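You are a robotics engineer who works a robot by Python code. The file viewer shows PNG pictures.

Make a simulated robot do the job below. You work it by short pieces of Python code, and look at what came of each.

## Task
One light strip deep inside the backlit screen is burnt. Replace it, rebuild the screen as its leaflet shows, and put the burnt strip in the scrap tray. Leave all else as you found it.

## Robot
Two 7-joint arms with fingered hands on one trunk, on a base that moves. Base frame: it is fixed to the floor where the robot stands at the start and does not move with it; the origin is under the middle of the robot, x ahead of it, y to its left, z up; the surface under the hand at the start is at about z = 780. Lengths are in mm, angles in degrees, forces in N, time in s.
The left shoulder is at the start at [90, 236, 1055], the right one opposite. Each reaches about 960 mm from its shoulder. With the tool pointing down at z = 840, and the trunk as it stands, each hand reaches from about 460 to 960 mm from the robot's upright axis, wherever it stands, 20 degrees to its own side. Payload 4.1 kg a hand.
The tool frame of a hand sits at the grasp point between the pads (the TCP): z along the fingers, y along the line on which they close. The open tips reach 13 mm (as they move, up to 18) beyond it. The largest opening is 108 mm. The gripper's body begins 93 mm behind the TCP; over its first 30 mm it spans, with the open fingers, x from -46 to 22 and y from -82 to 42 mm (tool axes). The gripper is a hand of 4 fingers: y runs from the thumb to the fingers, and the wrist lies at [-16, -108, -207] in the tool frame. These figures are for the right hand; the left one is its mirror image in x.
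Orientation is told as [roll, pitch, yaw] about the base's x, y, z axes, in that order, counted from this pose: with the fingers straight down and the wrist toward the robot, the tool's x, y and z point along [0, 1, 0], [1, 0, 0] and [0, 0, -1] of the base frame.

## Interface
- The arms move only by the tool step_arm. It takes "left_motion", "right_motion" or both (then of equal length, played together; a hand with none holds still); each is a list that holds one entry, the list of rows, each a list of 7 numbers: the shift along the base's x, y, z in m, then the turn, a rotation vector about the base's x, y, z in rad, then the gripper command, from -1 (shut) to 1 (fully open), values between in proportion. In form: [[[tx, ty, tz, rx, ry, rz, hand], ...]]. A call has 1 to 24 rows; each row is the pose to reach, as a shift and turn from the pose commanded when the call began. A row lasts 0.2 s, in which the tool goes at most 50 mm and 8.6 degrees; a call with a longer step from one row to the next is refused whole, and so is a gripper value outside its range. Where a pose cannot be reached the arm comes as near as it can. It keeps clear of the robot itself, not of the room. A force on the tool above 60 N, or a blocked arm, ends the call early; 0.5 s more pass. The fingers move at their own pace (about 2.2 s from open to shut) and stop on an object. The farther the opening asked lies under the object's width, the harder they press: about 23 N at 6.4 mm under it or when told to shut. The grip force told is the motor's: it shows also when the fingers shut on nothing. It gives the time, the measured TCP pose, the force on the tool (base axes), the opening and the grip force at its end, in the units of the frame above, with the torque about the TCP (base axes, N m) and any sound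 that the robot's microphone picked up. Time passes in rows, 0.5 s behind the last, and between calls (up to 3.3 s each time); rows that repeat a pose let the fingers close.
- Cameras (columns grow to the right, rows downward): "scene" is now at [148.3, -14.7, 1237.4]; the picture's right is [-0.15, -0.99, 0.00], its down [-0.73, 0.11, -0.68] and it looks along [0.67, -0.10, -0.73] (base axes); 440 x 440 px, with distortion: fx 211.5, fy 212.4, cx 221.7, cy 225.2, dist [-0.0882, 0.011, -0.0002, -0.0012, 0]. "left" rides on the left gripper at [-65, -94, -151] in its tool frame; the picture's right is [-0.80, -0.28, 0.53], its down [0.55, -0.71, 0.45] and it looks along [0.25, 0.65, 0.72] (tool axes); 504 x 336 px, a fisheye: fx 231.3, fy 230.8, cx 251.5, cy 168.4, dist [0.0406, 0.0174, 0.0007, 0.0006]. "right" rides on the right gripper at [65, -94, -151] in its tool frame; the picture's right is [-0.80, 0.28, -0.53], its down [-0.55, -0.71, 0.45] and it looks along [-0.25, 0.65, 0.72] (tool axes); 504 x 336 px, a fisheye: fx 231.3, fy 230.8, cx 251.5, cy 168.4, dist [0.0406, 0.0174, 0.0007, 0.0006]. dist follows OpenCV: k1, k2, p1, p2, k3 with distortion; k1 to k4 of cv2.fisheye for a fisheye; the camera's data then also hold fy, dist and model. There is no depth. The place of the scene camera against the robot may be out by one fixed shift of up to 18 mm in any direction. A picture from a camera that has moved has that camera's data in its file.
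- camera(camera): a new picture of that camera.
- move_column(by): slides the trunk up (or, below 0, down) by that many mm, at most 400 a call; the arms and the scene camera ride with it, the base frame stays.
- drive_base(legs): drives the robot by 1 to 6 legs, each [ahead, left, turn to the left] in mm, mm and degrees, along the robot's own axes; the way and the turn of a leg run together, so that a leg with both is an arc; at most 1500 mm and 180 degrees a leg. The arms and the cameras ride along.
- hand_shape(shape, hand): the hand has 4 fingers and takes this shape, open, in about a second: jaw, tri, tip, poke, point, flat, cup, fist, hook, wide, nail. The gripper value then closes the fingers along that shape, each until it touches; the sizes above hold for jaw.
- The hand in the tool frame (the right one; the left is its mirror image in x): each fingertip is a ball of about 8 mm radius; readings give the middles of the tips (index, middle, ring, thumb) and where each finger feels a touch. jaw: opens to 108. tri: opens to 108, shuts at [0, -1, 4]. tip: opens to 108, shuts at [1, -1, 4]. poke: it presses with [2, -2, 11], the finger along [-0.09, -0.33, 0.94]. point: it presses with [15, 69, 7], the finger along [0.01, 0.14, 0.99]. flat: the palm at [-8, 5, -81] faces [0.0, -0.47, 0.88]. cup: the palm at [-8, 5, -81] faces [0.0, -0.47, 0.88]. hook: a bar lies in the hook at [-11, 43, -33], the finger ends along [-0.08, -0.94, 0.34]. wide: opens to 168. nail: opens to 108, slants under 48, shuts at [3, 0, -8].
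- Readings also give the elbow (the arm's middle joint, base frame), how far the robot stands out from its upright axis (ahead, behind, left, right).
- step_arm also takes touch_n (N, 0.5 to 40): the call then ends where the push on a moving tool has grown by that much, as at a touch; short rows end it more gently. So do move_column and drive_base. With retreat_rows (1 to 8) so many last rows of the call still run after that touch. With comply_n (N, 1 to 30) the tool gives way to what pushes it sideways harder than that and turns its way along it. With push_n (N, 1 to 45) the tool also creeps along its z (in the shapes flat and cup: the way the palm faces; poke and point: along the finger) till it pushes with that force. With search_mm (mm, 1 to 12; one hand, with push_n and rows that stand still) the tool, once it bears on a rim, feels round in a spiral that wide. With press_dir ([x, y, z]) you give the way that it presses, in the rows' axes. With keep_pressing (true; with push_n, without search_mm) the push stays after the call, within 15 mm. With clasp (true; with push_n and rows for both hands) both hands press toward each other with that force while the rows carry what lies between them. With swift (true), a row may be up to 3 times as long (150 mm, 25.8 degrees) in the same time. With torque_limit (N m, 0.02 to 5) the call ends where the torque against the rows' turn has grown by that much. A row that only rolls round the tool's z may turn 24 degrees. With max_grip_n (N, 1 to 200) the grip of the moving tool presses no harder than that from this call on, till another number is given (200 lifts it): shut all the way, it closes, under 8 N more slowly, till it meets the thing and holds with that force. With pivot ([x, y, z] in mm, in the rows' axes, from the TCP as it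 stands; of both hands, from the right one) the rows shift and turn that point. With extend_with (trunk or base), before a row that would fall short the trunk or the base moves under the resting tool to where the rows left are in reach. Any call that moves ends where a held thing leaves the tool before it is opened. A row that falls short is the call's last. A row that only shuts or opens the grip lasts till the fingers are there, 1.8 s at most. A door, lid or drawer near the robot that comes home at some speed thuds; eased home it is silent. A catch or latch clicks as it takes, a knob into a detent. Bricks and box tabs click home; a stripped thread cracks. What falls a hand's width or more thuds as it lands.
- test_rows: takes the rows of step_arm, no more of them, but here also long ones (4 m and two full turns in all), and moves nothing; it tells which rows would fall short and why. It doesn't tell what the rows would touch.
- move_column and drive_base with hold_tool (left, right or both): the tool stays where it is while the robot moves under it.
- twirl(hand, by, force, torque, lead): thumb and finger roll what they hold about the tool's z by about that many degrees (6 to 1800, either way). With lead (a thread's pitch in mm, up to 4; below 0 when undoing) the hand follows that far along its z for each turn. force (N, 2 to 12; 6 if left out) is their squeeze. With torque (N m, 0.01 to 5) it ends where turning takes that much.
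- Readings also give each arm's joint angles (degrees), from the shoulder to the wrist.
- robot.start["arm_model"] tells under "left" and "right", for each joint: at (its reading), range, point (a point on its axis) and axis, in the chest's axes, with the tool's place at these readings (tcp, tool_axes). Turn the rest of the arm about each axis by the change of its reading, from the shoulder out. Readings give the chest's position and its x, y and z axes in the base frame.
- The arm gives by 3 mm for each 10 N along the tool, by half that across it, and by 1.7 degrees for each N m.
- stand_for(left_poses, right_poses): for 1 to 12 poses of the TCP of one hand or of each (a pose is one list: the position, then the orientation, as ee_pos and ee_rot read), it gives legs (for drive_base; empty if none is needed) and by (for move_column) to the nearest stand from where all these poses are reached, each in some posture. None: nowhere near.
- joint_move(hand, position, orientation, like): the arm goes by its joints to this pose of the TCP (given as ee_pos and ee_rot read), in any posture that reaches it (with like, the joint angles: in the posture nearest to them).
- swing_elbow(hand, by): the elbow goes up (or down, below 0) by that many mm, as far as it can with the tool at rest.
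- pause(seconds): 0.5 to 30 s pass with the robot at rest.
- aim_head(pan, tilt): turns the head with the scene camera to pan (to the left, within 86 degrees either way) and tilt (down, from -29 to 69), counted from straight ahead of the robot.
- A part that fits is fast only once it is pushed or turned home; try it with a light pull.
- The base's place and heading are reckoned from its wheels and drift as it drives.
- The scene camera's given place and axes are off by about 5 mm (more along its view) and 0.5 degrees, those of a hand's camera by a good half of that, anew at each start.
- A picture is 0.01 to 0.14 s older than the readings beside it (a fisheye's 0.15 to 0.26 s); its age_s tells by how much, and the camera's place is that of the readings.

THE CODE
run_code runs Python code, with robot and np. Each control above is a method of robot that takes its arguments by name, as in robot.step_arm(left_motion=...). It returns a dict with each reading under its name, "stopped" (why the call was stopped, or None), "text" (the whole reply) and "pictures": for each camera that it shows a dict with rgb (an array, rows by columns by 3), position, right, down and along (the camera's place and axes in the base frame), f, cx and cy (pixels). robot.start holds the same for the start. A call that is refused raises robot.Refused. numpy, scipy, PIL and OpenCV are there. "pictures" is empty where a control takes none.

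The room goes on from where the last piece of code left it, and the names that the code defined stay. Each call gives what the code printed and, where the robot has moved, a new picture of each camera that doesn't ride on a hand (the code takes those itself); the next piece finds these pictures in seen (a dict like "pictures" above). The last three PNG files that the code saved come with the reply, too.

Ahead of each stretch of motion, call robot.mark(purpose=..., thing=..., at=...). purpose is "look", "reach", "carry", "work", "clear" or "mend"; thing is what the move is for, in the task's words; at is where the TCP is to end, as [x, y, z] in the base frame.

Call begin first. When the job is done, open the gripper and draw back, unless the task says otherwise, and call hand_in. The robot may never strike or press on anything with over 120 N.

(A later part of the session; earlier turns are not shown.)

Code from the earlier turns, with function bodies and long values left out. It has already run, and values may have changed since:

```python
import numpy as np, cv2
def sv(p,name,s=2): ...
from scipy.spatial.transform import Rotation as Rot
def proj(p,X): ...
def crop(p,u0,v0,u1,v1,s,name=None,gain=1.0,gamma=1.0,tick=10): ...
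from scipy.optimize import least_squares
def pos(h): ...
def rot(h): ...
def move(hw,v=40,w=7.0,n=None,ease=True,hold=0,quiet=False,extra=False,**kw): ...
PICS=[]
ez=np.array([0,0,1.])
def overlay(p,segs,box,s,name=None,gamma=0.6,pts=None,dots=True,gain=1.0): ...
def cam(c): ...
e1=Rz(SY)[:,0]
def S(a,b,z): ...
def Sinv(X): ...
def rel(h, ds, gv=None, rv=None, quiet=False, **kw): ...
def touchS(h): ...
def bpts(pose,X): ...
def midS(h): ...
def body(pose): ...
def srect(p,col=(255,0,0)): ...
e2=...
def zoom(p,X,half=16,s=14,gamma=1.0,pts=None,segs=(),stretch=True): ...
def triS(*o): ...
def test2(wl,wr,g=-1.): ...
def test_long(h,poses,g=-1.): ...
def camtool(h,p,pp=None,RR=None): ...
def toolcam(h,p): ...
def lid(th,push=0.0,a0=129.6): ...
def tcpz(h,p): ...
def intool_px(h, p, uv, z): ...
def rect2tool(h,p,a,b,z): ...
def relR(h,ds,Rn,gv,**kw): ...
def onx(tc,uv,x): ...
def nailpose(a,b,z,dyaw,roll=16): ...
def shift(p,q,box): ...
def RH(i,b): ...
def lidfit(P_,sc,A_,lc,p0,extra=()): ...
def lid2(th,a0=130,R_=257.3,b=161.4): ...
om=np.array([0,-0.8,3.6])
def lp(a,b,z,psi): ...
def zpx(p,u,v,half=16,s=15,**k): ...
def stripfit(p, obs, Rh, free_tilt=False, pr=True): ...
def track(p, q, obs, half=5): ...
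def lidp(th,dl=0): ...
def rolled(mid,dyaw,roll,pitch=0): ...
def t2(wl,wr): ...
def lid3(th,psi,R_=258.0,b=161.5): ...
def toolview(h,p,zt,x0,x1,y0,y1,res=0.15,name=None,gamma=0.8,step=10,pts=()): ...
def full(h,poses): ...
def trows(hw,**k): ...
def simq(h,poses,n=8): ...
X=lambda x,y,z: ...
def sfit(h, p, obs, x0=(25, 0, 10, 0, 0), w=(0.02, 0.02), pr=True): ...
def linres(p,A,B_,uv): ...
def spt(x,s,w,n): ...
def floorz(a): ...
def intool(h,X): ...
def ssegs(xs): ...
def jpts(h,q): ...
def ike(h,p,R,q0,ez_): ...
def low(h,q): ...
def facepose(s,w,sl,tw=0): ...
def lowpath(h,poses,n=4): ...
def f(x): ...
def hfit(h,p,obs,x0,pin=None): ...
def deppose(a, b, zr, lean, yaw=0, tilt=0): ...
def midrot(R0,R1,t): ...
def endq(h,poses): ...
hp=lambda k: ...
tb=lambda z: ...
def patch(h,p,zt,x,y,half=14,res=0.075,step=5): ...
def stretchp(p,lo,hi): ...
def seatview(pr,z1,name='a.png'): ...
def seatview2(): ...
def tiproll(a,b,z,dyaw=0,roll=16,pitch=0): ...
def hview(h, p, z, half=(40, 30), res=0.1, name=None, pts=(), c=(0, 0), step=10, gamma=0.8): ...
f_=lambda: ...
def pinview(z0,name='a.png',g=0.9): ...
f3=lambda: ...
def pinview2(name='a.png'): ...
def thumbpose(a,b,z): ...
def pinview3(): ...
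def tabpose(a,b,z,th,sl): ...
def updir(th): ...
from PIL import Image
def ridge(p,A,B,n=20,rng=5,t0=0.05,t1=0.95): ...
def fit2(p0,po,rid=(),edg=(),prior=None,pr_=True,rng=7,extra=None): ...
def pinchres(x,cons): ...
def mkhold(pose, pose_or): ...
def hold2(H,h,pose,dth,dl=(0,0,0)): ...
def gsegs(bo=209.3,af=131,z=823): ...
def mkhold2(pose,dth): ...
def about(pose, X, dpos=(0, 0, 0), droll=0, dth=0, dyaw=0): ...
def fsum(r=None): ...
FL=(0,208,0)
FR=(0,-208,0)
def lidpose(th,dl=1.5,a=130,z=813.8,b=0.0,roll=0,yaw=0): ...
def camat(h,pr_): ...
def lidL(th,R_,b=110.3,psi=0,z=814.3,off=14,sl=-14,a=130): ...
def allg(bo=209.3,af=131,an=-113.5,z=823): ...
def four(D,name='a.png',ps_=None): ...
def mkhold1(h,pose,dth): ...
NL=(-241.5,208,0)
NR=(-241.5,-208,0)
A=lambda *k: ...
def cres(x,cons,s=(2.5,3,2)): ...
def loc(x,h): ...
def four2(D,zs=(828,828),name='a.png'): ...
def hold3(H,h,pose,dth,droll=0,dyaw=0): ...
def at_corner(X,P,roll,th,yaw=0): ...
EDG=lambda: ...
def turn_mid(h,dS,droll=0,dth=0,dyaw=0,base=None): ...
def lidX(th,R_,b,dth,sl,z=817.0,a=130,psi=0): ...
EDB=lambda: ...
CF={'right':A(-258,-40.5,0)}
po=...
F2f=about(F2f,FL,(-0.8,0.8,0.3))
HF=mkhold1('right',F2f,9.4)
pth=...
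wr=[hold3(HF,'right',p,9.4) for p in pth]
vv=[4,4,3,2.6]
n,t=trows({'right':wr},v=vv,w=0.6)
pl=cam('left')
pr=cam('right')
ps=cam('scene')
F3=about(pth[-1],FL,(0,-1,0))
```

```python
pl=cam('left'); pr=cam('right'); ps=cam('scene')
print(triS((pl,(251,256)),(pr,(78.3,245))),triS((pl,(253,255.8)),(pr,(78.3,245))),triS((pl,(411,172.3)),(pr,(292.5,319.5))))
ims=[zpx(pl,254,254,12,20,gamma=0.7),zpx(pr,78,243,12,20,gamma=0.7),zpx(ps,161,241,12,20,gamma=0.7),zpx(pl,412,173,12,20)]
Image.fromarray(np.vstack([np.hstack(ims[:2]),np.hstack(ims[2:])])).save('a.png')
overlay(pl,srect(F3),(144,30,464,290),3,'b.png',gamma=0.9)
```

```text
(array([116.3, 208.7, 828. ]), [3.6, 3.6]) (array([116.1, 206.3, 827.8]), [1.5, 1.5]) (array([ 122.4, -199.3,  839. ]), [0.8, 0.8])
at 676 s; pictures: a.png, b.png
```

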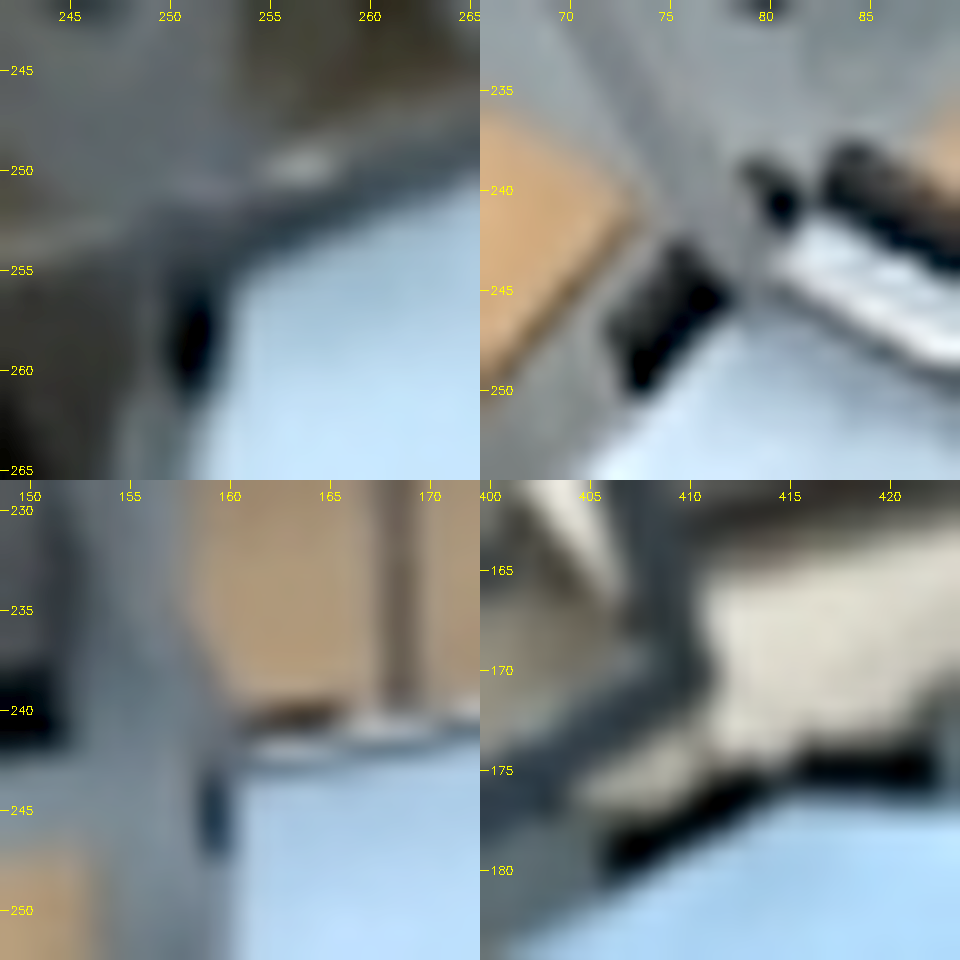

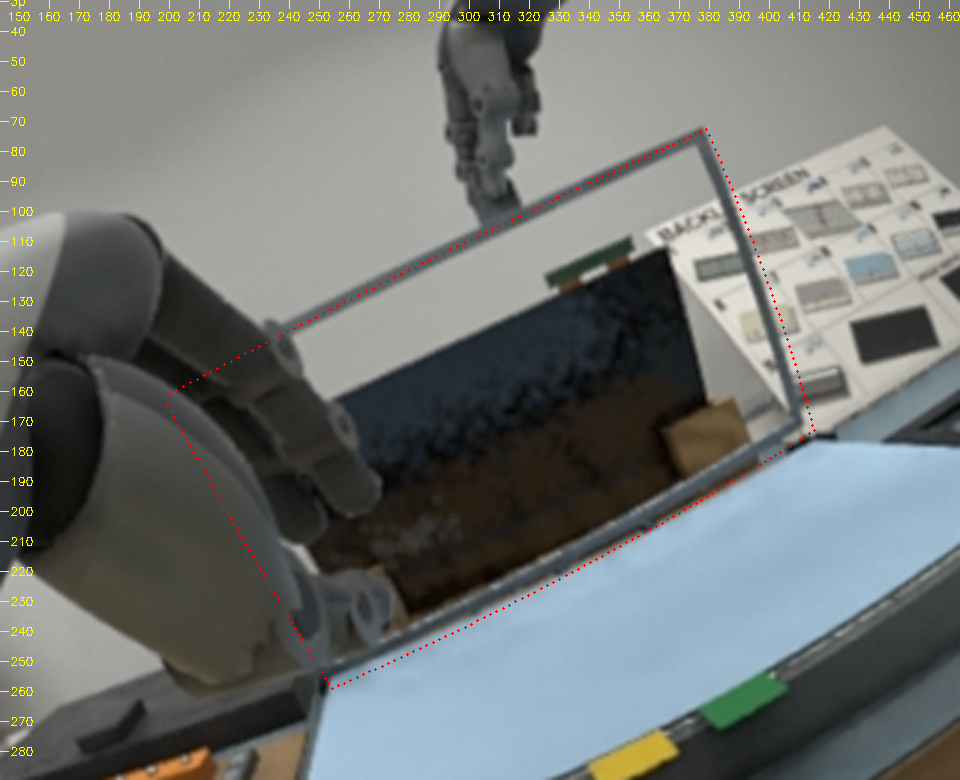

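```python
ims=[zpx(pl,378,74,12,13),zpx(pl,409,170,12,13),zpx(pr,28,142,12,13),zpx(pr,292,318,12,13),zpx(ps,143,205,12,13),zpx(ps,258,226,12,13)]
Image.fromarray(np.vstack([np.hstack(ims[:3]),np.hstack(ims[3:])])).save('a.png')
print([(i,c,Sinv(p['position']).round(0).tolist()) for i,(c,p) in enumerate(PICS)][-28:])
overlay(ps,srect(F3),(130,170,290,260),6,'b.png',gamma=0.9)
```

```text
[(446, 'left', [-307.0, -8.0, 774.0]), (447, 'right', [-360.0, -100.0, 976.0]), (448, 'scene', [-437.0, 69.0, 1485.0]), (449, 'left', [-365.0, 98.0, 980.0]), (450, 'right', [84.0, -12.0, 1158.0]), (451, 'scene', [-434.0, 71.0, 1485.0]), (452, 'right', [81.0, -15.0, 1157.0]), (453, 'left', [-365.0, 98.0, 980.0]), (454, 'right', [132.0, -16.0, 1481.0]), (455, 'scene', [-434.0, 72.0, 1486.0]), (456, 'left', [-365.0, 98.0, 980.0]), (457, 'right', [132.0, -16.0, 1481.0]), (458, 'scene', [-434.0, 72.0, 1486.0]), (459, 'left', [-364.0, 98.0, 980.0]), (460, 'right', [-68.0, -17.0, 1224.0]), (461, 'scene', [-435.0, 71.0, 1486.0]), (462, 'left', [-364.0, 98.0, 980.0]), (463, 'right', [-68.0, -17.0, 1224.0]), (464, 'scene', [-435.0, 71.0, 1486.0]), (465, 'left', [-364.0, 98.0, 980.0]), (466, 'right', [-68.0, -17.0, 1224.0]), (467, 'scene', [-434.0, 71.0, 1486.0]), (468, 'left', [-365.0, 97.0, 980.0]), (469, 'right', [-77.0, -13.0, 1201.0]), (470, 'scene', [-435.0, 71.0, 1483.0]), (471, 'left', [-365.0, 97.0, 980.0]), (472, 'right', [-77.0, -13.0, 1201.0]), (473, 'scene', [-435.0, 71.0, 1483.0])]
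at 676 s; pictures: a.png, b.png
```

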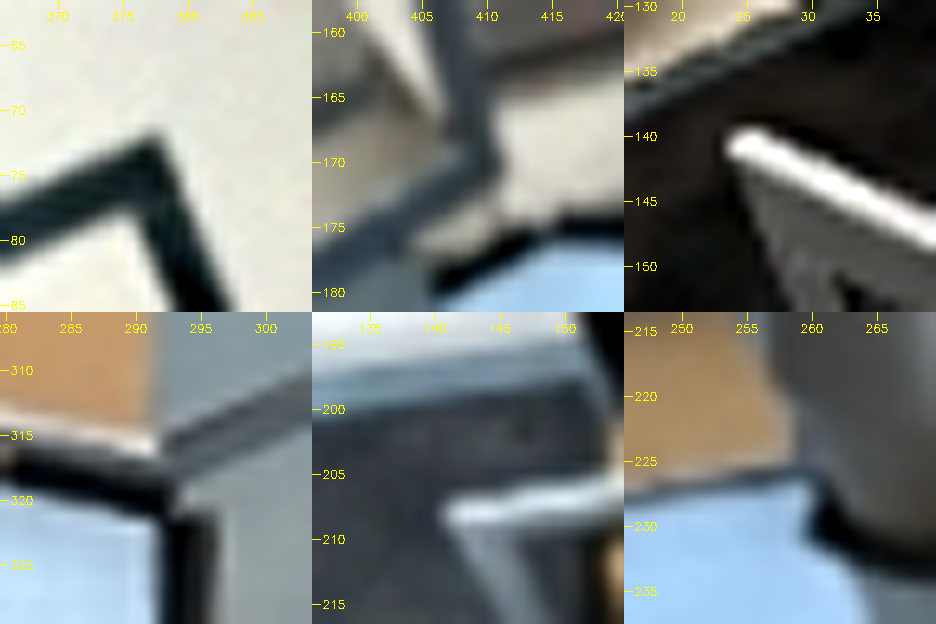

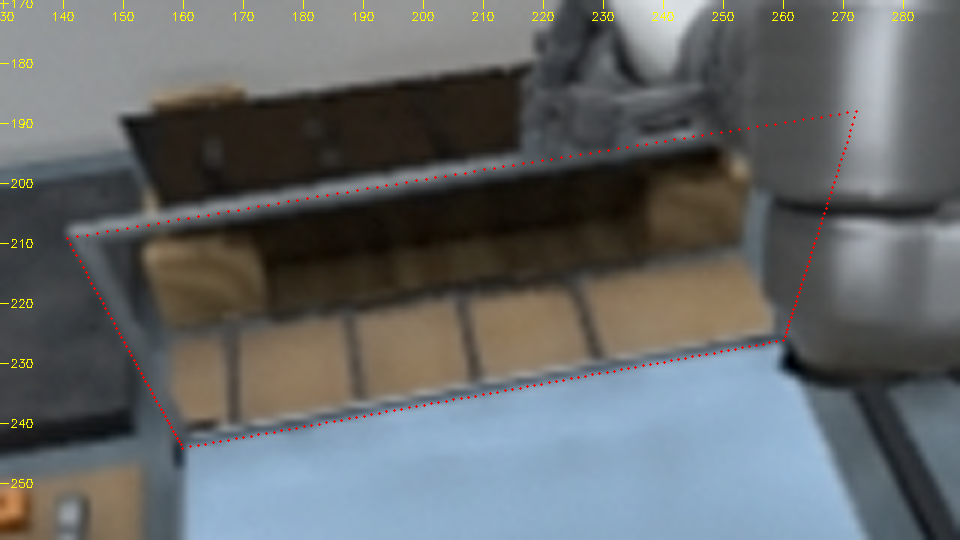

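```python
for nm,p in (('L',pl),('R',pr)): print(nm,proj(p,[S(130,208,818.5),S(130,-208,818.5),S(-111.5,208,818.5),S(-111.5,-208,818.5)]).round(1).tolist())
obs=[(pl,'NR',A(378.2,71.7)),(pl,'FR',A(411.2,171.7)),(pr,'NL',A(23.7,141)),(pr,'FR',A(293,319)),(pr,'FL',A(78,245.5)),(ps,'NL',A(140.5,208.3))]
def ffs(x,fix=None):
    W,Hh=(x[6],x[7]) if fix is None else fix; C={'NL':(-Hh,W/2,0),'NR':(-Hh,-W/2,0),'FL':(0,W/2,0),'FR':(0,-W/2,0)}
    r=[]
    for p,k,uv in obs: r+=list((proj(p,bpts(x[:6],C[k]))-uv-(A(0.5,0.8) if p is pl else 0))/0.7)
    for uv in ((262,252.2+0.8),(275,246.2+0.8)): r.append(linres(pl,bpts(x[:6],C['FL']),bpts(x[:6],C['FR']),uv)/0.7)
    l=body(x[:6])[0].T@(S(*midS('right'))-body(x[:6])[1]); r+=[(l[0]+Hh+16.5)/2.5,(l[1]+40.5)/2.5,l[2]/2]
    return np.array(r)
for fix in (None,(416,241.5)):
    s=least_squares(lambda x:ffs(x,fix),np.r_[F3,416,241.5]); x=s.x; W=x[6] if fix is None else 416
    print(x.round(1),s.fun.round(1),Sinv(bpts(x[:6],[(0,W/2,0),(0,-W/2,0)])).round(1).tolist())
```

```text
L [[255.2, 257.5], [415.2, 178.4], [242.2, 323.9], [502.2, 182.5]]
R [[82.2, 242.1], [291.3, 320.8], [-11.3, 358.1], [285.9, 466.4]]
[121.    2.1 830.7  -1.5  77.1   1.2 410.5 239.7] [-0.8  0.4  0.7  0.1  0.1 -0.7  0.4 -0.1 -0.4 -1.   2.   1.8 -0.3 -0.4  0.3 -0.2  0.3] [[116.8, 207.3, 825.2], [125.2, -203.0, 836.2]]
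[123.4   1.9 828.4  -1.5  77.    1.2 416.  241.5] [ 0.3  0.5  1.6  0.5 -0.5 -1.4  1.6 -0.8 -0.6 -1.8  0.9  1.9 -1.3 -1.5 -0.  -0.2 -0.3] [[119.0, 209.8, 822.8], [127.9, -206.0, 834.0]]
at 676 s; pictures: none, as the robot has not moved
```

```python
robot.mark(purpose='mend',thing='mid frame',at=list(pos('right')-4*e2-2*ez))
r=rel('right',[-1.5*e2+1.0*ez,-3.5*e2+0.8*ez,-4*e2-0.6*ez]+[-4*e2-2.0*ez]*3,quiet=True); print(midS('right'),fsum())
pl=cam('left'); pr=cam('right'); ps=cam('scene')
ims=[zpx(pl,254,254,12,20,gamma=0.7),zpx(pr,78,243,12,20,gamma=0.7),zpx(pr,292,318,12,20,gamma=0.7),zpx(pl,412,173,12,20)]
Image.fromarray(np.vstack([np.hstack(ims[:2]),np.hstack(ims[2:])])).save('a.png')
```

```text
[  66.21  -37.46 1077.33] {'L': [0.3, 0.1, 0.1], 'R': [0.4, 0.2, -0.6], 'sum': [0.7, 0.4, -0.5]}
at 677 s; pictures: scene, a.png
```

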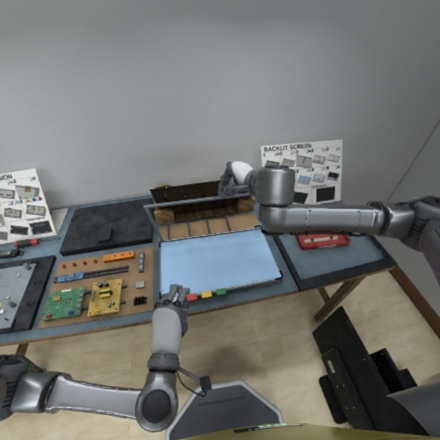

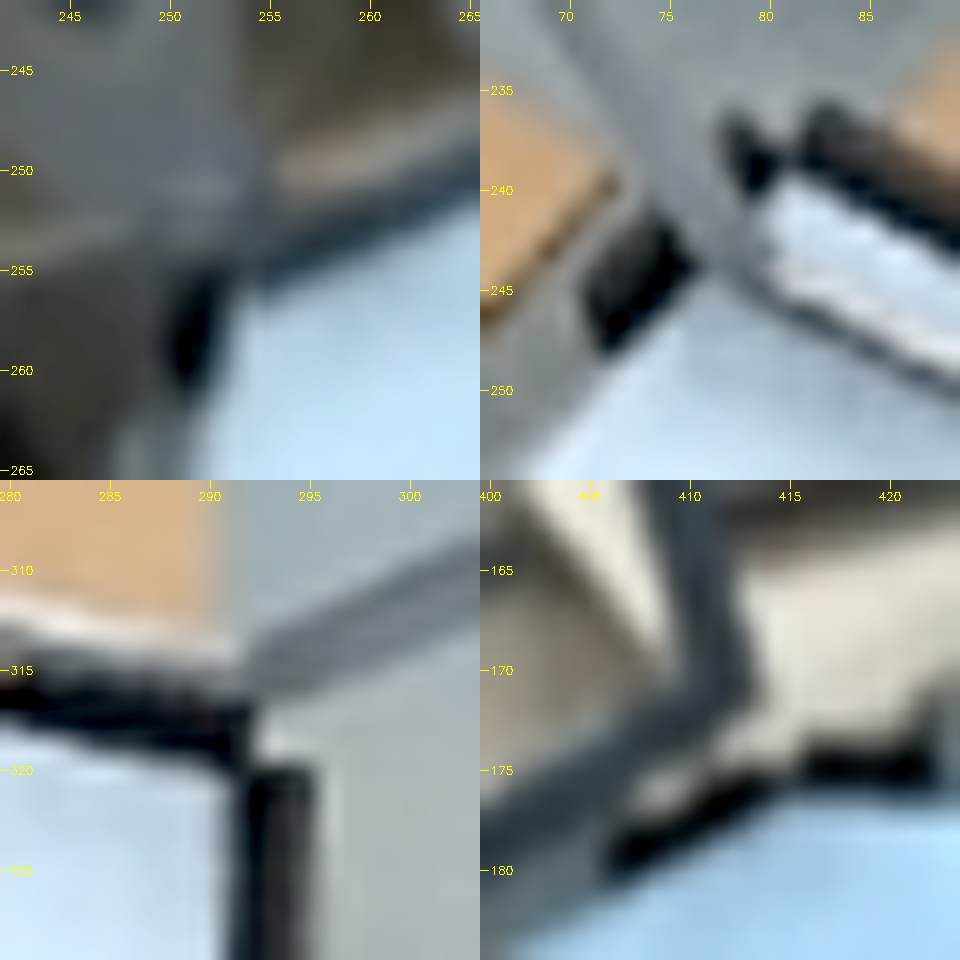

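```python
ims=[zpx(pl,378,76,12,13),zpx(pr,26,141,12,13),zpx(ps,143,208,12,13)]
Image.fromarray(np.hstack(ims)).save('a.png')
LB=A(0.7,1.5)
print(triS((pl,A(254,256.4)+LB),(pr,(77.7,244.5))),triS((pl,A(413.4,172.6)+LB),(pr,(293,316.7))))
po=[(pl,FL,A(253.7,256.4)+LB),(pr,FL,A(77.5,244.5)),(pl,FR,A(413.4,172.6)+LB),(pr,FR,A(293,316.7))]
F4f=fit2(at_corner(FL,(119,206,820),-2,77.3,1.2),po,extra=lambda x:cres(x,{'right':A(-257,-41,-1)})); print(loc(F4f,'right'),Sinv(bpts(F4f,[FL,FR])).round(1))
```

```text
(array([118.6, 206.9, 821.6]), [0.2, 0.2]) (array([ 134. , -209.7,  827.9]), [1.8, 1.8])
pose [125.8  -0.3 825.5  -1.1  76.6   2. ] pts [[0.1, 0.1], [-0.2, -0.2], [-1.1, 0.0], [0.4, 0.4]] edges []
[-258.4  -39.9   -1. ] [[ 118.5  207.5  821.5]
 [ 133.1 -208.1  829.5]]
at 677 s; pictures: a.png
```

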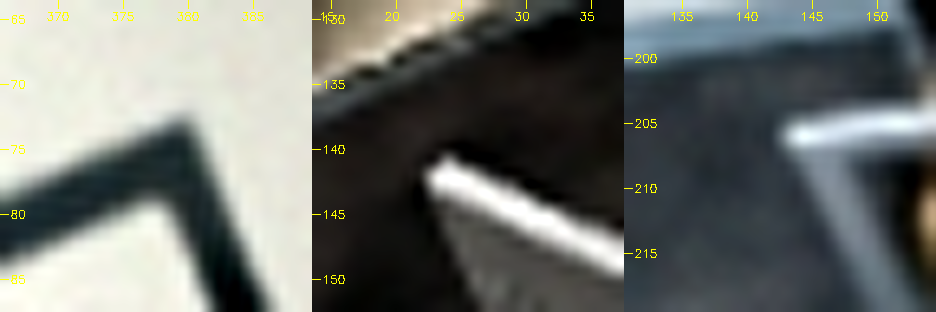

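```python
HF=mkhold1('right',F4f,8.1)
pth=[at_corner(FL,(118.8,207.2,820.2),-1.2,76.6,1.1),at_corner(FL,(119,208.5,819.6),-1.2,76.6,0.3),at_corner(FL,(119,210,819.5),-1.0,76.6,0.2),at_corner(FL,(119,209.7,819.0),0.05,76.6,0.2)]
wr=[hold3(HF,'right',p,8.1) for p in pth]; vv=[2.5,2.5,2,2.5]
n,t=trows({'right':wr},v=vv,w=0.6); print(n,t)
robot.mark(purpose='carry',thing='mid frame',at=list(wr[-1][0]))
r=move({'right':wr},v=vv,w=0.6,hold=3); print(midS('right'),fsum())
pl=cam('left'); pr=cam('right'); ps=cam('scene')
ims=[zpx(pl,254,254,12,20,gamma=0.7),zpx(pr,78,243,12,20,gamma=0.7),zpx(pr,292,318,12,20,gamma=0.7),zpx(pl,412,173,12,20)]
Image.fromarray(np.vstack([np.hstack(ims[:2]),np.hstack(ims[2:])])).save('a.png')
```

```text
8 ['every row is in reach']
t 680.0 stopped: None
  right [658.1, -82.7, 1074.4] [19.4, -21.4, -1.4] F [-1.0, -2.1, 2.0] T [0.01, 0.02, 0.07] open 0.2 gf 22.8
  * left_mean force : [0.01, -0.04, 0.09]
  * right_mean force : [-0.37, -1.42, 1.11]
  * right_touch : [[9.0, -1.1, 3.6], [-9.2, -0.7, 3.0], None, [1.4, -4.4, 3.0]]
  * right joints allow a turn about the tool's z of : [90.0, -350.0]
  * stops so far : 1
[  59.39  -37.43 1070.34] {'L': [0.0, -0.0, 0.1], 'R': [-0.5, -1.4, 1.1], 'sum': [-0.4, -1.4, 1.2]}
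at 680 s; pictures: scene, a.png
```

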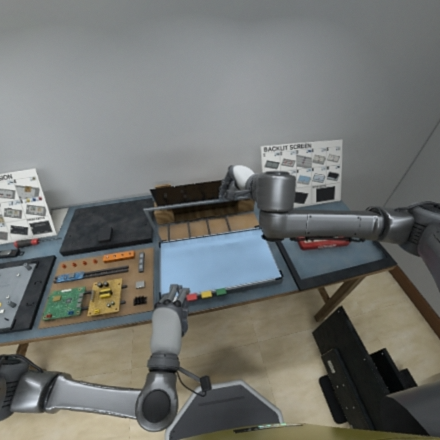

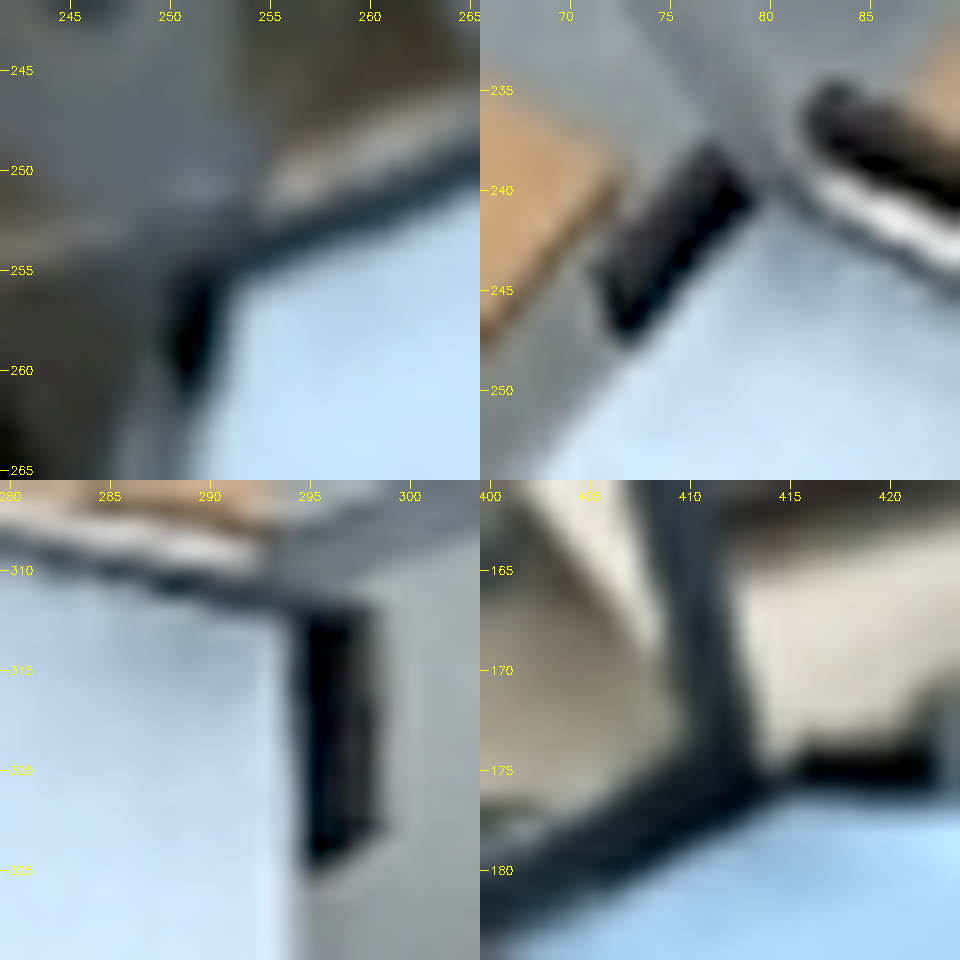

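```python
print(triS((pl,A(253,255.5)+LB),(pr,(79.6,240.5))),triS((pl,A(414.2,175.8)+LB),(pr,(294.7,312.5))))
print('guide corners R',proj(pr,[S(131,-209.3,823),S(107,-209.3,823),S(107,-214.3,823),S(131,-209.3,818.5),S(131,209.3,823),S(107,209.3,823),S(131,185,823),S(136,209.3,823)]).round(1).tolist())
ims=[overlay(pr,gsegs(),(268,296,308,336),12,gamma=0.7),overlay(pr,gsegs(),(62,222,102,262),12,gamma=0.7)]
Image.fromarray(np.hstack(ims)).save('a.png')
overlay(pl,gsegs(),(240,160,430,275),5.2,'b.png',gamma=0.8)
```

```text
(array([124.2, 208.7, 822.3]), [0.8, 0.8]) (array([ 128.5, -208.1,  821.8]), [0.7, 0.7])
guide corners R [[295.2, 311.0], [295.6, 322.5], [298.0, 322.9], [294.2, 312.0], [81.1, 237.4], [73.5, 246.3], [91.6, 242.7], [82.7, 235.6]]
at 680 s; pictures: a.png, b.png
```

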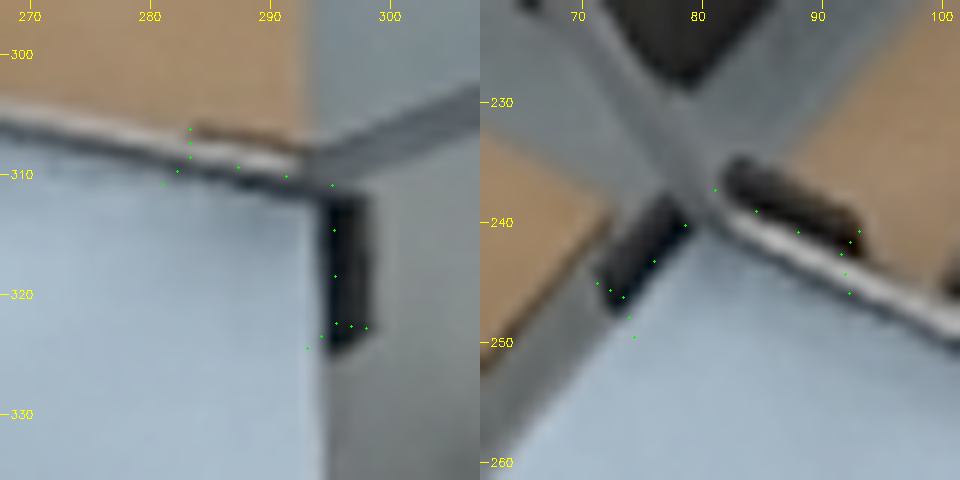

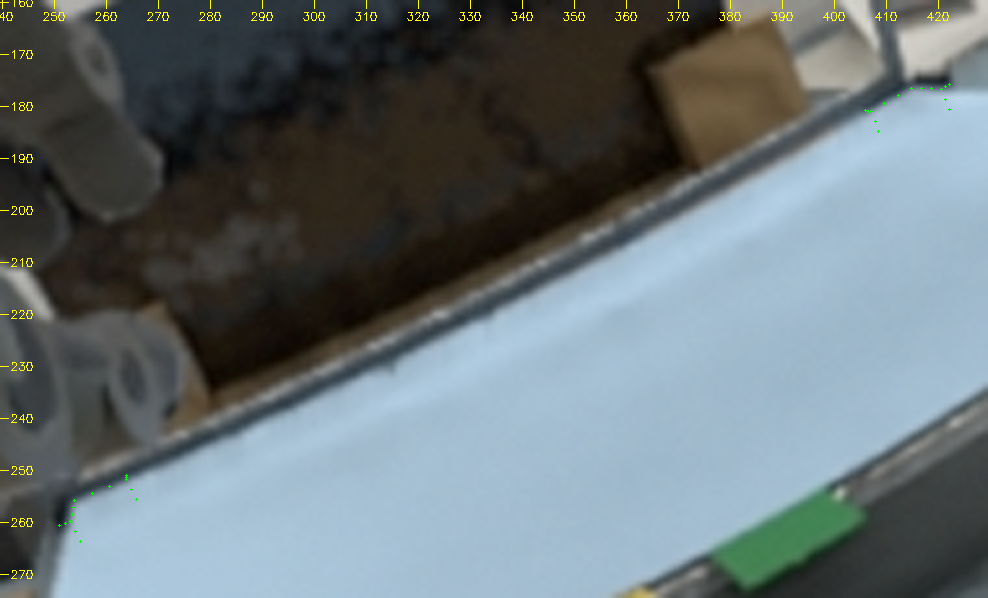

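```python
m_om=Sinv(pos('right')+rot('right')@om); print(m_om, np.hypot(127-m_om[0],m_om[2]-819))
w0=lidX(75,260.3,m_om[1],6.5,19.4,z=819,a=127); print((w0[0]-pos('right')).round(1),np.degrees(Rot.from_matrix(w0[1]@rot('right').T).as_rotvec()).round(1))
bb=m_om[1]-2.0; Rn=np.hypot(127-m_om[0],m_om[2]-819)
seq=[(74,Rn-1.2,6.5,19.4,126.5,-4),(68,Rn-1.3,4,19,127.5,-2.5),(60,Rn-1.4,1.5,18.5,128.5,-1),(52,Rn-1.5,0,18,129.3,0)]
wr=[lidX(t,R_,bb,d,sl,z=819,a=a_,psi=ps_) for t,R_,d,sl,a_,ps_ in seq]; vv=[5,16,22,20]
n,t=trows({'right':wr},v=vv,w=5,hold=3); print(n,t,simq('right',wr)[-1])
if t==['every row is in reach']:
    robot.mark(purpose='carry',thing='mid frame',at=list(wr[-1][0]))
    r=move({'right':wr},v=vv,w=5,hold=3); print(midS('right'),touchS('right'),fsum())
    pl=cam('left'); pr=cam('right'); ps=cam('scene')
    four2(lidpose(52,0,z=819),(820,820)); overlay(pl,gsegs(),(240,160,430,275),5.2,'b.png',gamma=0.8)
```

```text
[  61.05  -37.87 1070.95] 260.43443343730183
[-1.3 -0.1 -0.5] [ 0.  -0.1  4.8]
11 ['every row is in reach'] ([35.0, 53.0, -73.0, 127.0, -32.0, -62.0, 105.0], np.float64(0.0))
t 683.5 stopped: None
  right [565.1, -90.0, 1026.6] [18.0, -38.0, 3.4] F [-1.4, 0.8, 1.7] T [0.0, -0.01, 0.03] open 0.2 gf 22.8
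  * left_mean force : [0.11, 0.1, 0.11]
  * right_mean force : [-0.44, 0.04, 0.33]
  * right_touch : [[7.4, -1.1, 3.9], [-7.1, -2.0, 3.4], None, [1.8, -5.0, 2.7]]
  * right joints allow a turn about the tool's z of : [90.0, -340.0]
  * stops so far : 1
[ -34.11  -38.82 1022.54] [[-32.8, -32.5, 1024.8], [-31.0, -46.5, 1021.1], None, [-35.5, -38.2, 1021.9]] {'L': [0.1, 0.1, 0.1], 'R': [-0.4, 0.1, 0.3], 'sum': [-0.3, 0.2, 0.4]}
at 683 s; pictures: scene, a.png, b.png
```

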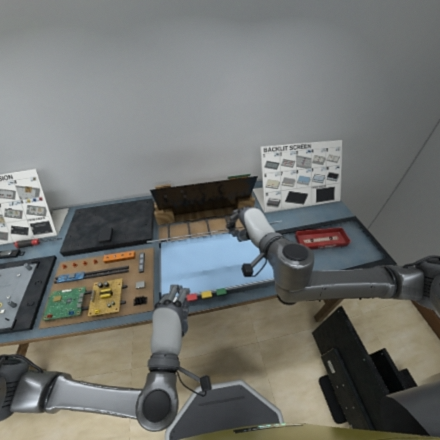

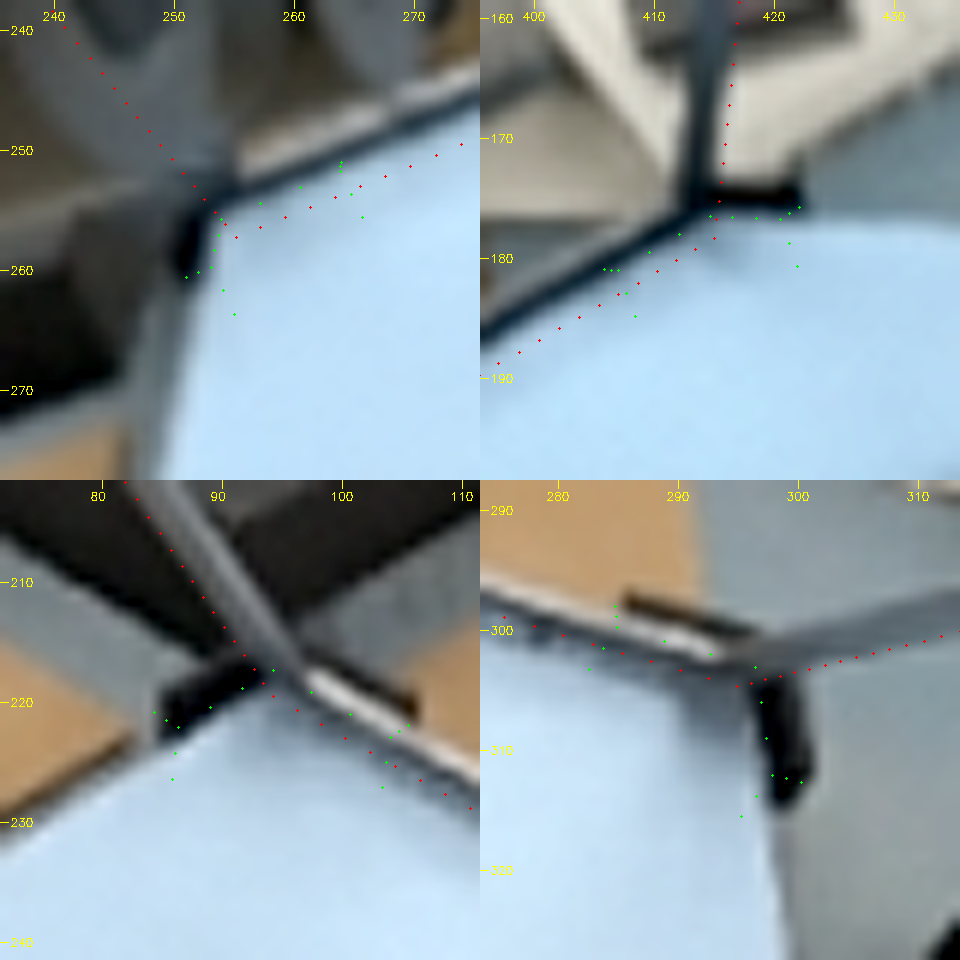

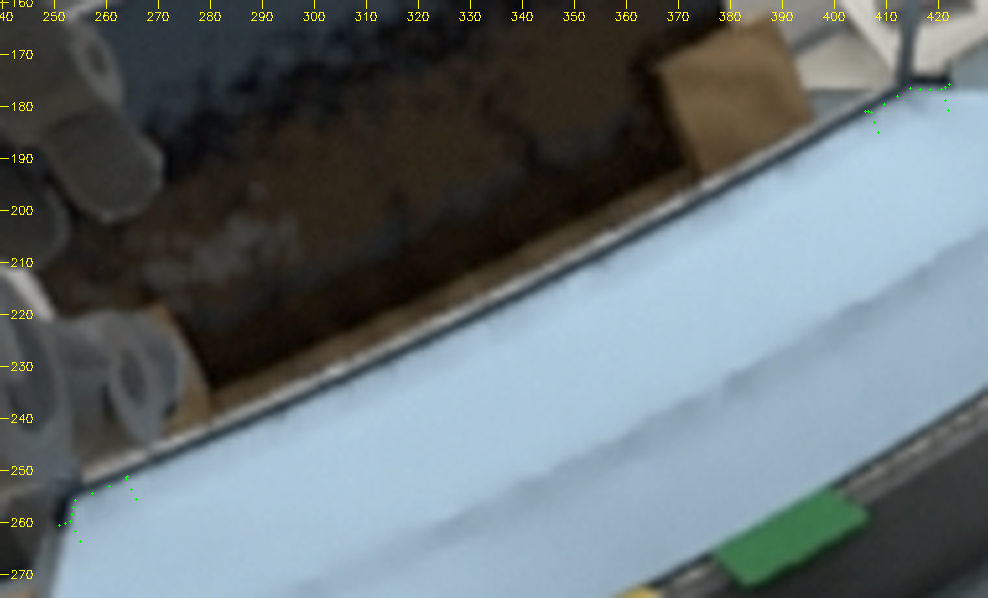

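```python
Rf=Rn-2.0
seq=[(45,0,819.3),(37,0,819.6),(29,0,819.9),(22,0,820.1),(15,-3.5,820.3),(9,-7.7,820.4),(5.3,-10.3,820.4),(2.6,-12.2,820.4)]
wr=[lidX(t,Rf,bb,d,18,z=z_,a=129.8) for t,d,z_ in seq]; vv=[22,30,30,30,26,20,14,9]
n,t=trows({'right':wr},v=vv,w=7,hold=3); print(n,t,simq('right',wr)[-1])
if t==['every row is in reach']:
    robot.mark(purpose='carry',thing='mid frame',at=list(wr[-1][0]))
    r=move({'right':wr},v=vv,w=7,hold=3); print(midS('right'),touchS('right'),fsum())
    pl=cam('left'); pr=cam('right'); ps=cam('scene'); F7=lidpose(2.6,0,z=821.5)
    def fourL(D,name='a.png'):
        ims=[zoom(pl,S(-113,205,820),20,12,segs=allg()+srect(D),gamma=0.7),zoom(pr,S(-113,-205,820),20,12,segs=allg()+srect(D),gamma=0.7),zoom(pl,S(130,205,818),20,12,segs=allg()+srect(D),gamma=0.7),zoom(pl,S(130,-205,818),20,12,segs=allg()+srect(D),gamma=0.7)]
        Image.fromarray(np.vstack([np.hstack(ims[:2]),np.hstack(ims[2:])])).save(name)
    fourL(F7); crop(pl,174,150,504,336,3,'b.png',gamma=0.8); overlay(ps,allg(),(140,200,300,320),6,'c.png',gamma=0.9)
```

```text
15 ['every row is in reach'] ([23.0, 36.0, -92.0, 78.0, -98.0, -86.0, 150.0], np.float64(0.0))
t 687.0 stopped: None
  right [466.5, -96.8, 832.8] [17.3, -75.3, 4.1] F [0.4, -0.9, 0.1] T [0.0, -0.1, -0.03] open 0.2 gf 23.3
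  * left_mean force : [-0.01, 0.14, -0.12]
  * right_mean force : [-0.25, -0.13, 0.4]
  * right_touch : [[9.3, -1.5, 5.1], [-9.2, -0.9, 3.7], None, [1.2, -4.8, 2.0]]
  * right joints allow a turn about the tool's z of : [40.0, -170.0]
  * stops so far : 1
[-130.44  -39.72  829.3 ] [[-130.1, -31.2, 830.8], [-125.7, -49.3, 830.3], None, [-131.4, -39.9, 827.8]] {'L': [-0.0, 0.1, -0.1], 'R': [-0.3, -0.1, 0.4], 'sum': [-0.3, 0.0, 0.3]}
at 687 s; pictures: scene, a.png, b.png, c.png
```

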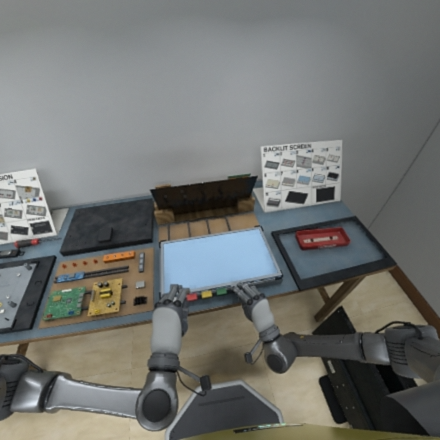

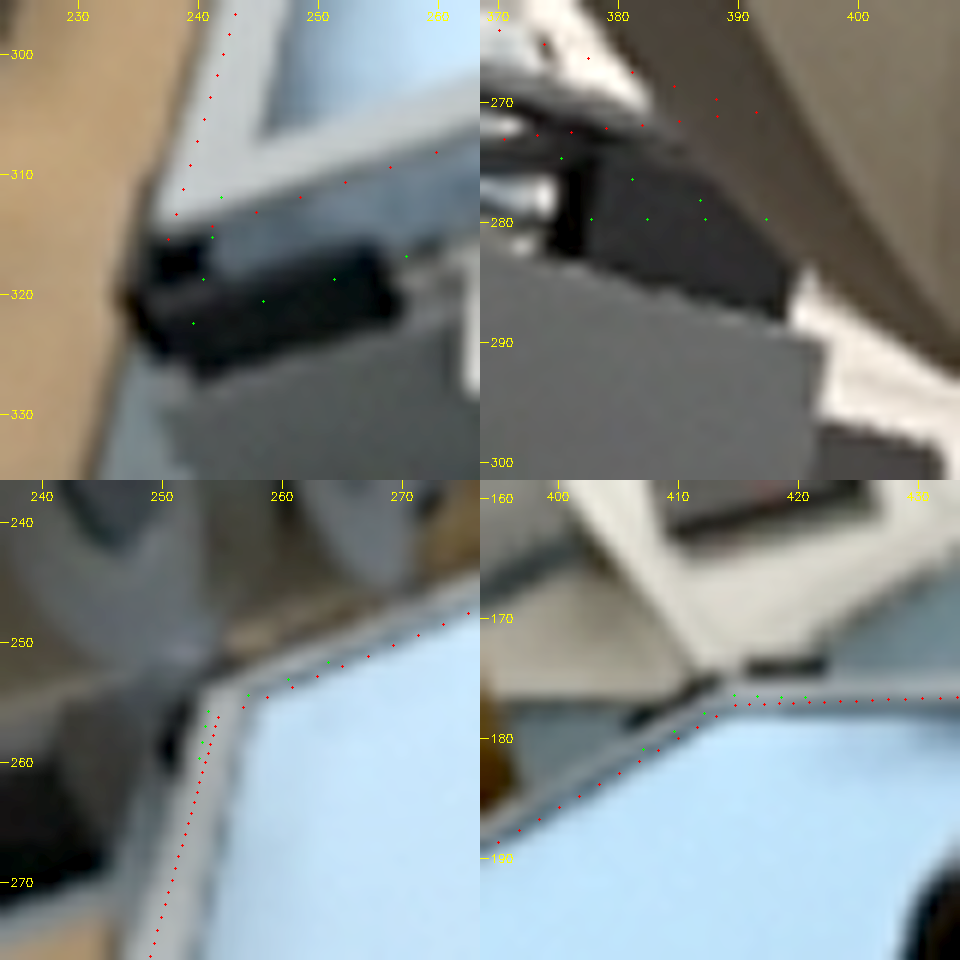

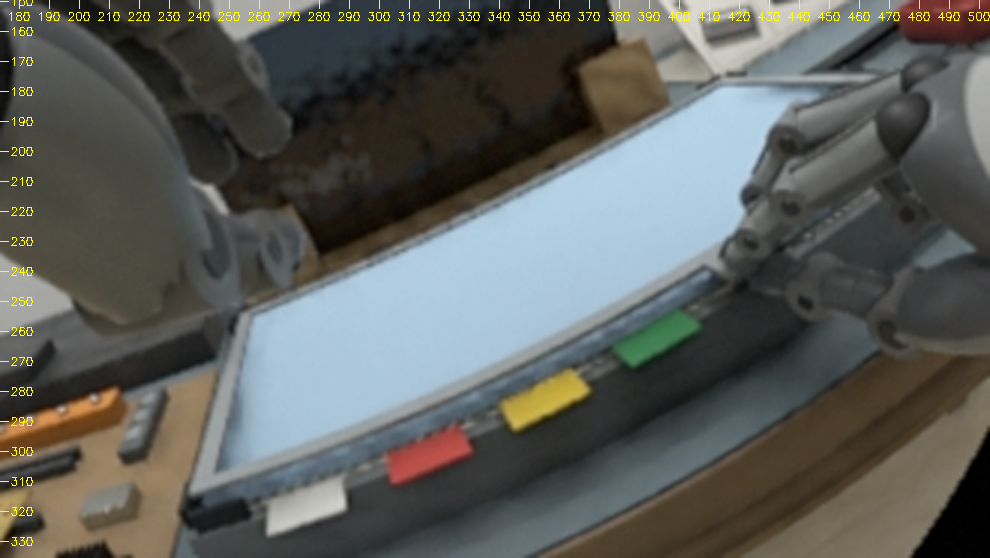

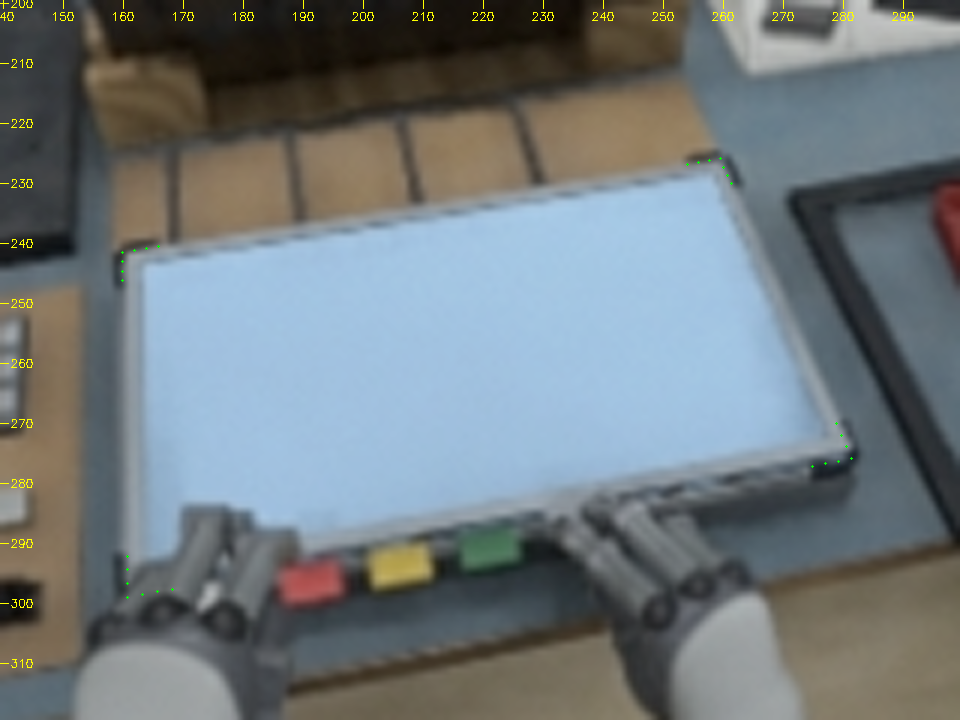

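```python
robot.mark(purpose='carry',thing='mid frame',at=list(pos('right')-9*ez+0.9*e1))
o=0.9*e1-0.4*e2
r=rel('right',[o-2*ez,o-5*ez,o-7.5*ez]+[o-9*ez]*3,quiet=True,touch_n=5.5)
print(r['stopped'],fsum(),midS('right'),touchS('right'))
pl=cam('left'); pr=cam('right'); ps=cam('scene'); F7=lidpose(0,0,z=821.5)
fourL(F7); crop(pl,174,150,504,336,3,'b.png',gamma=0.8); overlay(ps,[],(140,200,300,320),6,'c.png',gamma=0.9)
```

```text
None {'L': [-0.1, -0.1, -0.2], 'R': [-2.2, -0.5, 2.2], 'sum': [-2.3, -0.6, 2.0]} [-129.57  -38.09  820.18] [[-129.7, -30.0, 821.6], [-123.9, -47.3, 821.9], None, [-130.9, -38.1, 817.7]]
at 689 s; pictures: scene, a.png, b.png, c.png
```

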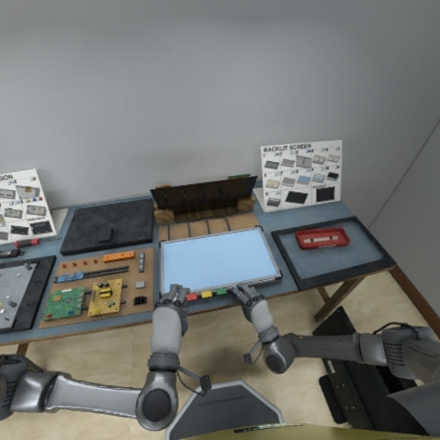

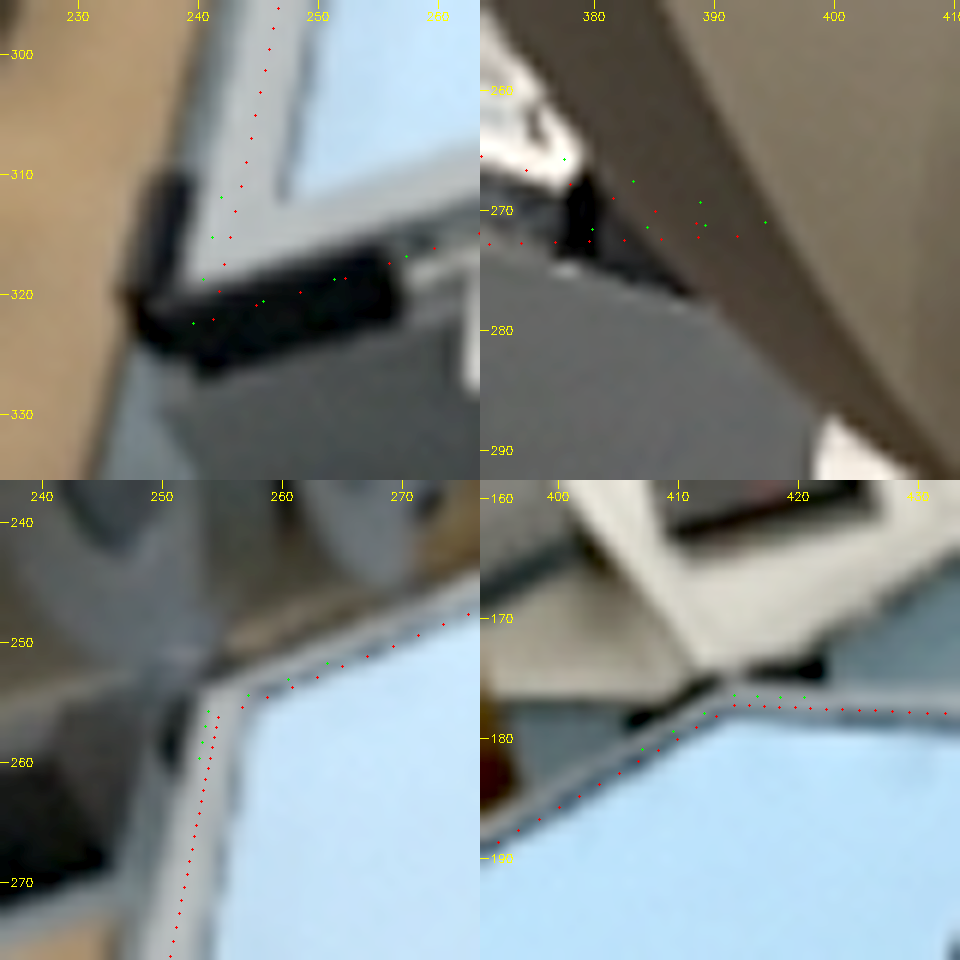

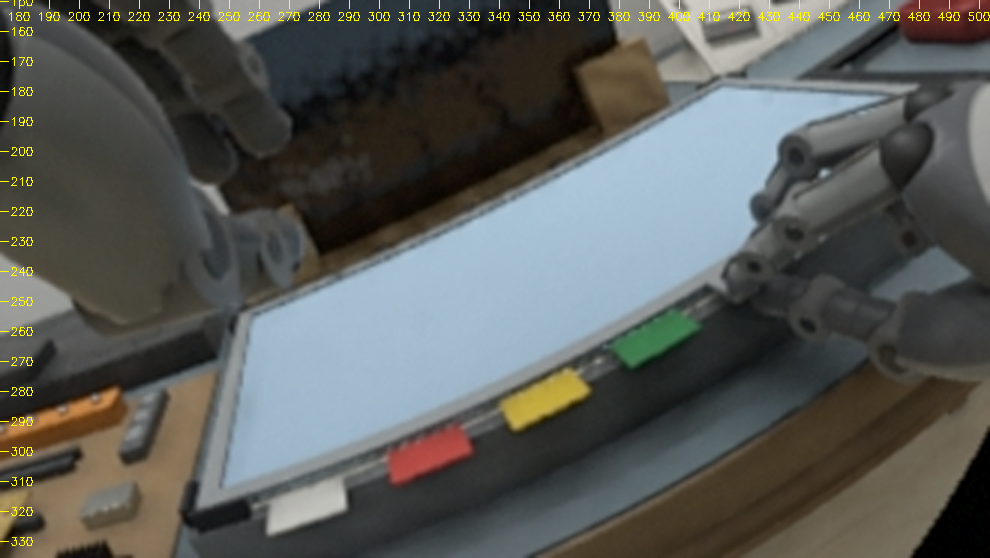

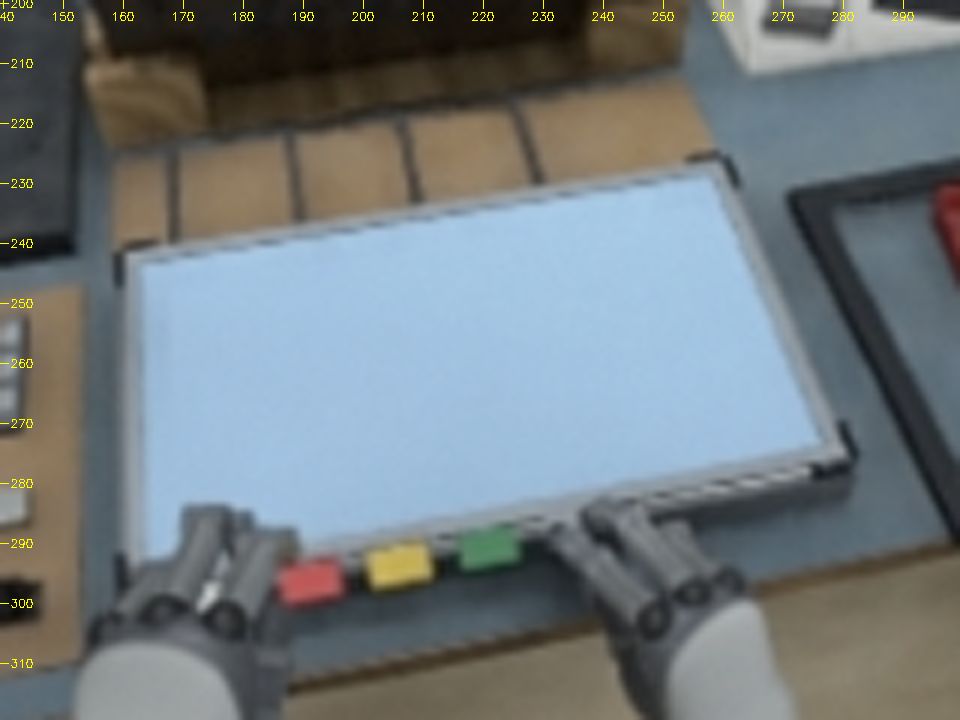

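```python
Ra=PICS[472][1]; Rb=PICS[457][1]
ims=[zpx(Ra,114,133,12,13),zpx(pl,364,114,12,13),zpx(pl,328,124,12,13),zpx(pl,353,112,12,13),zpx(ps,152,190,12,13),zpx(ps,252,176,12,13)]
Image.fromarray(np.vstack([np.hstack(ims[:3]),np.hstack(ims[3:])])).save('a.png')
sv(pr,'b.png'); sv(Rb,'c.png')
```

```text
at 689 s; pictures: a.png, b.png, c.png
```

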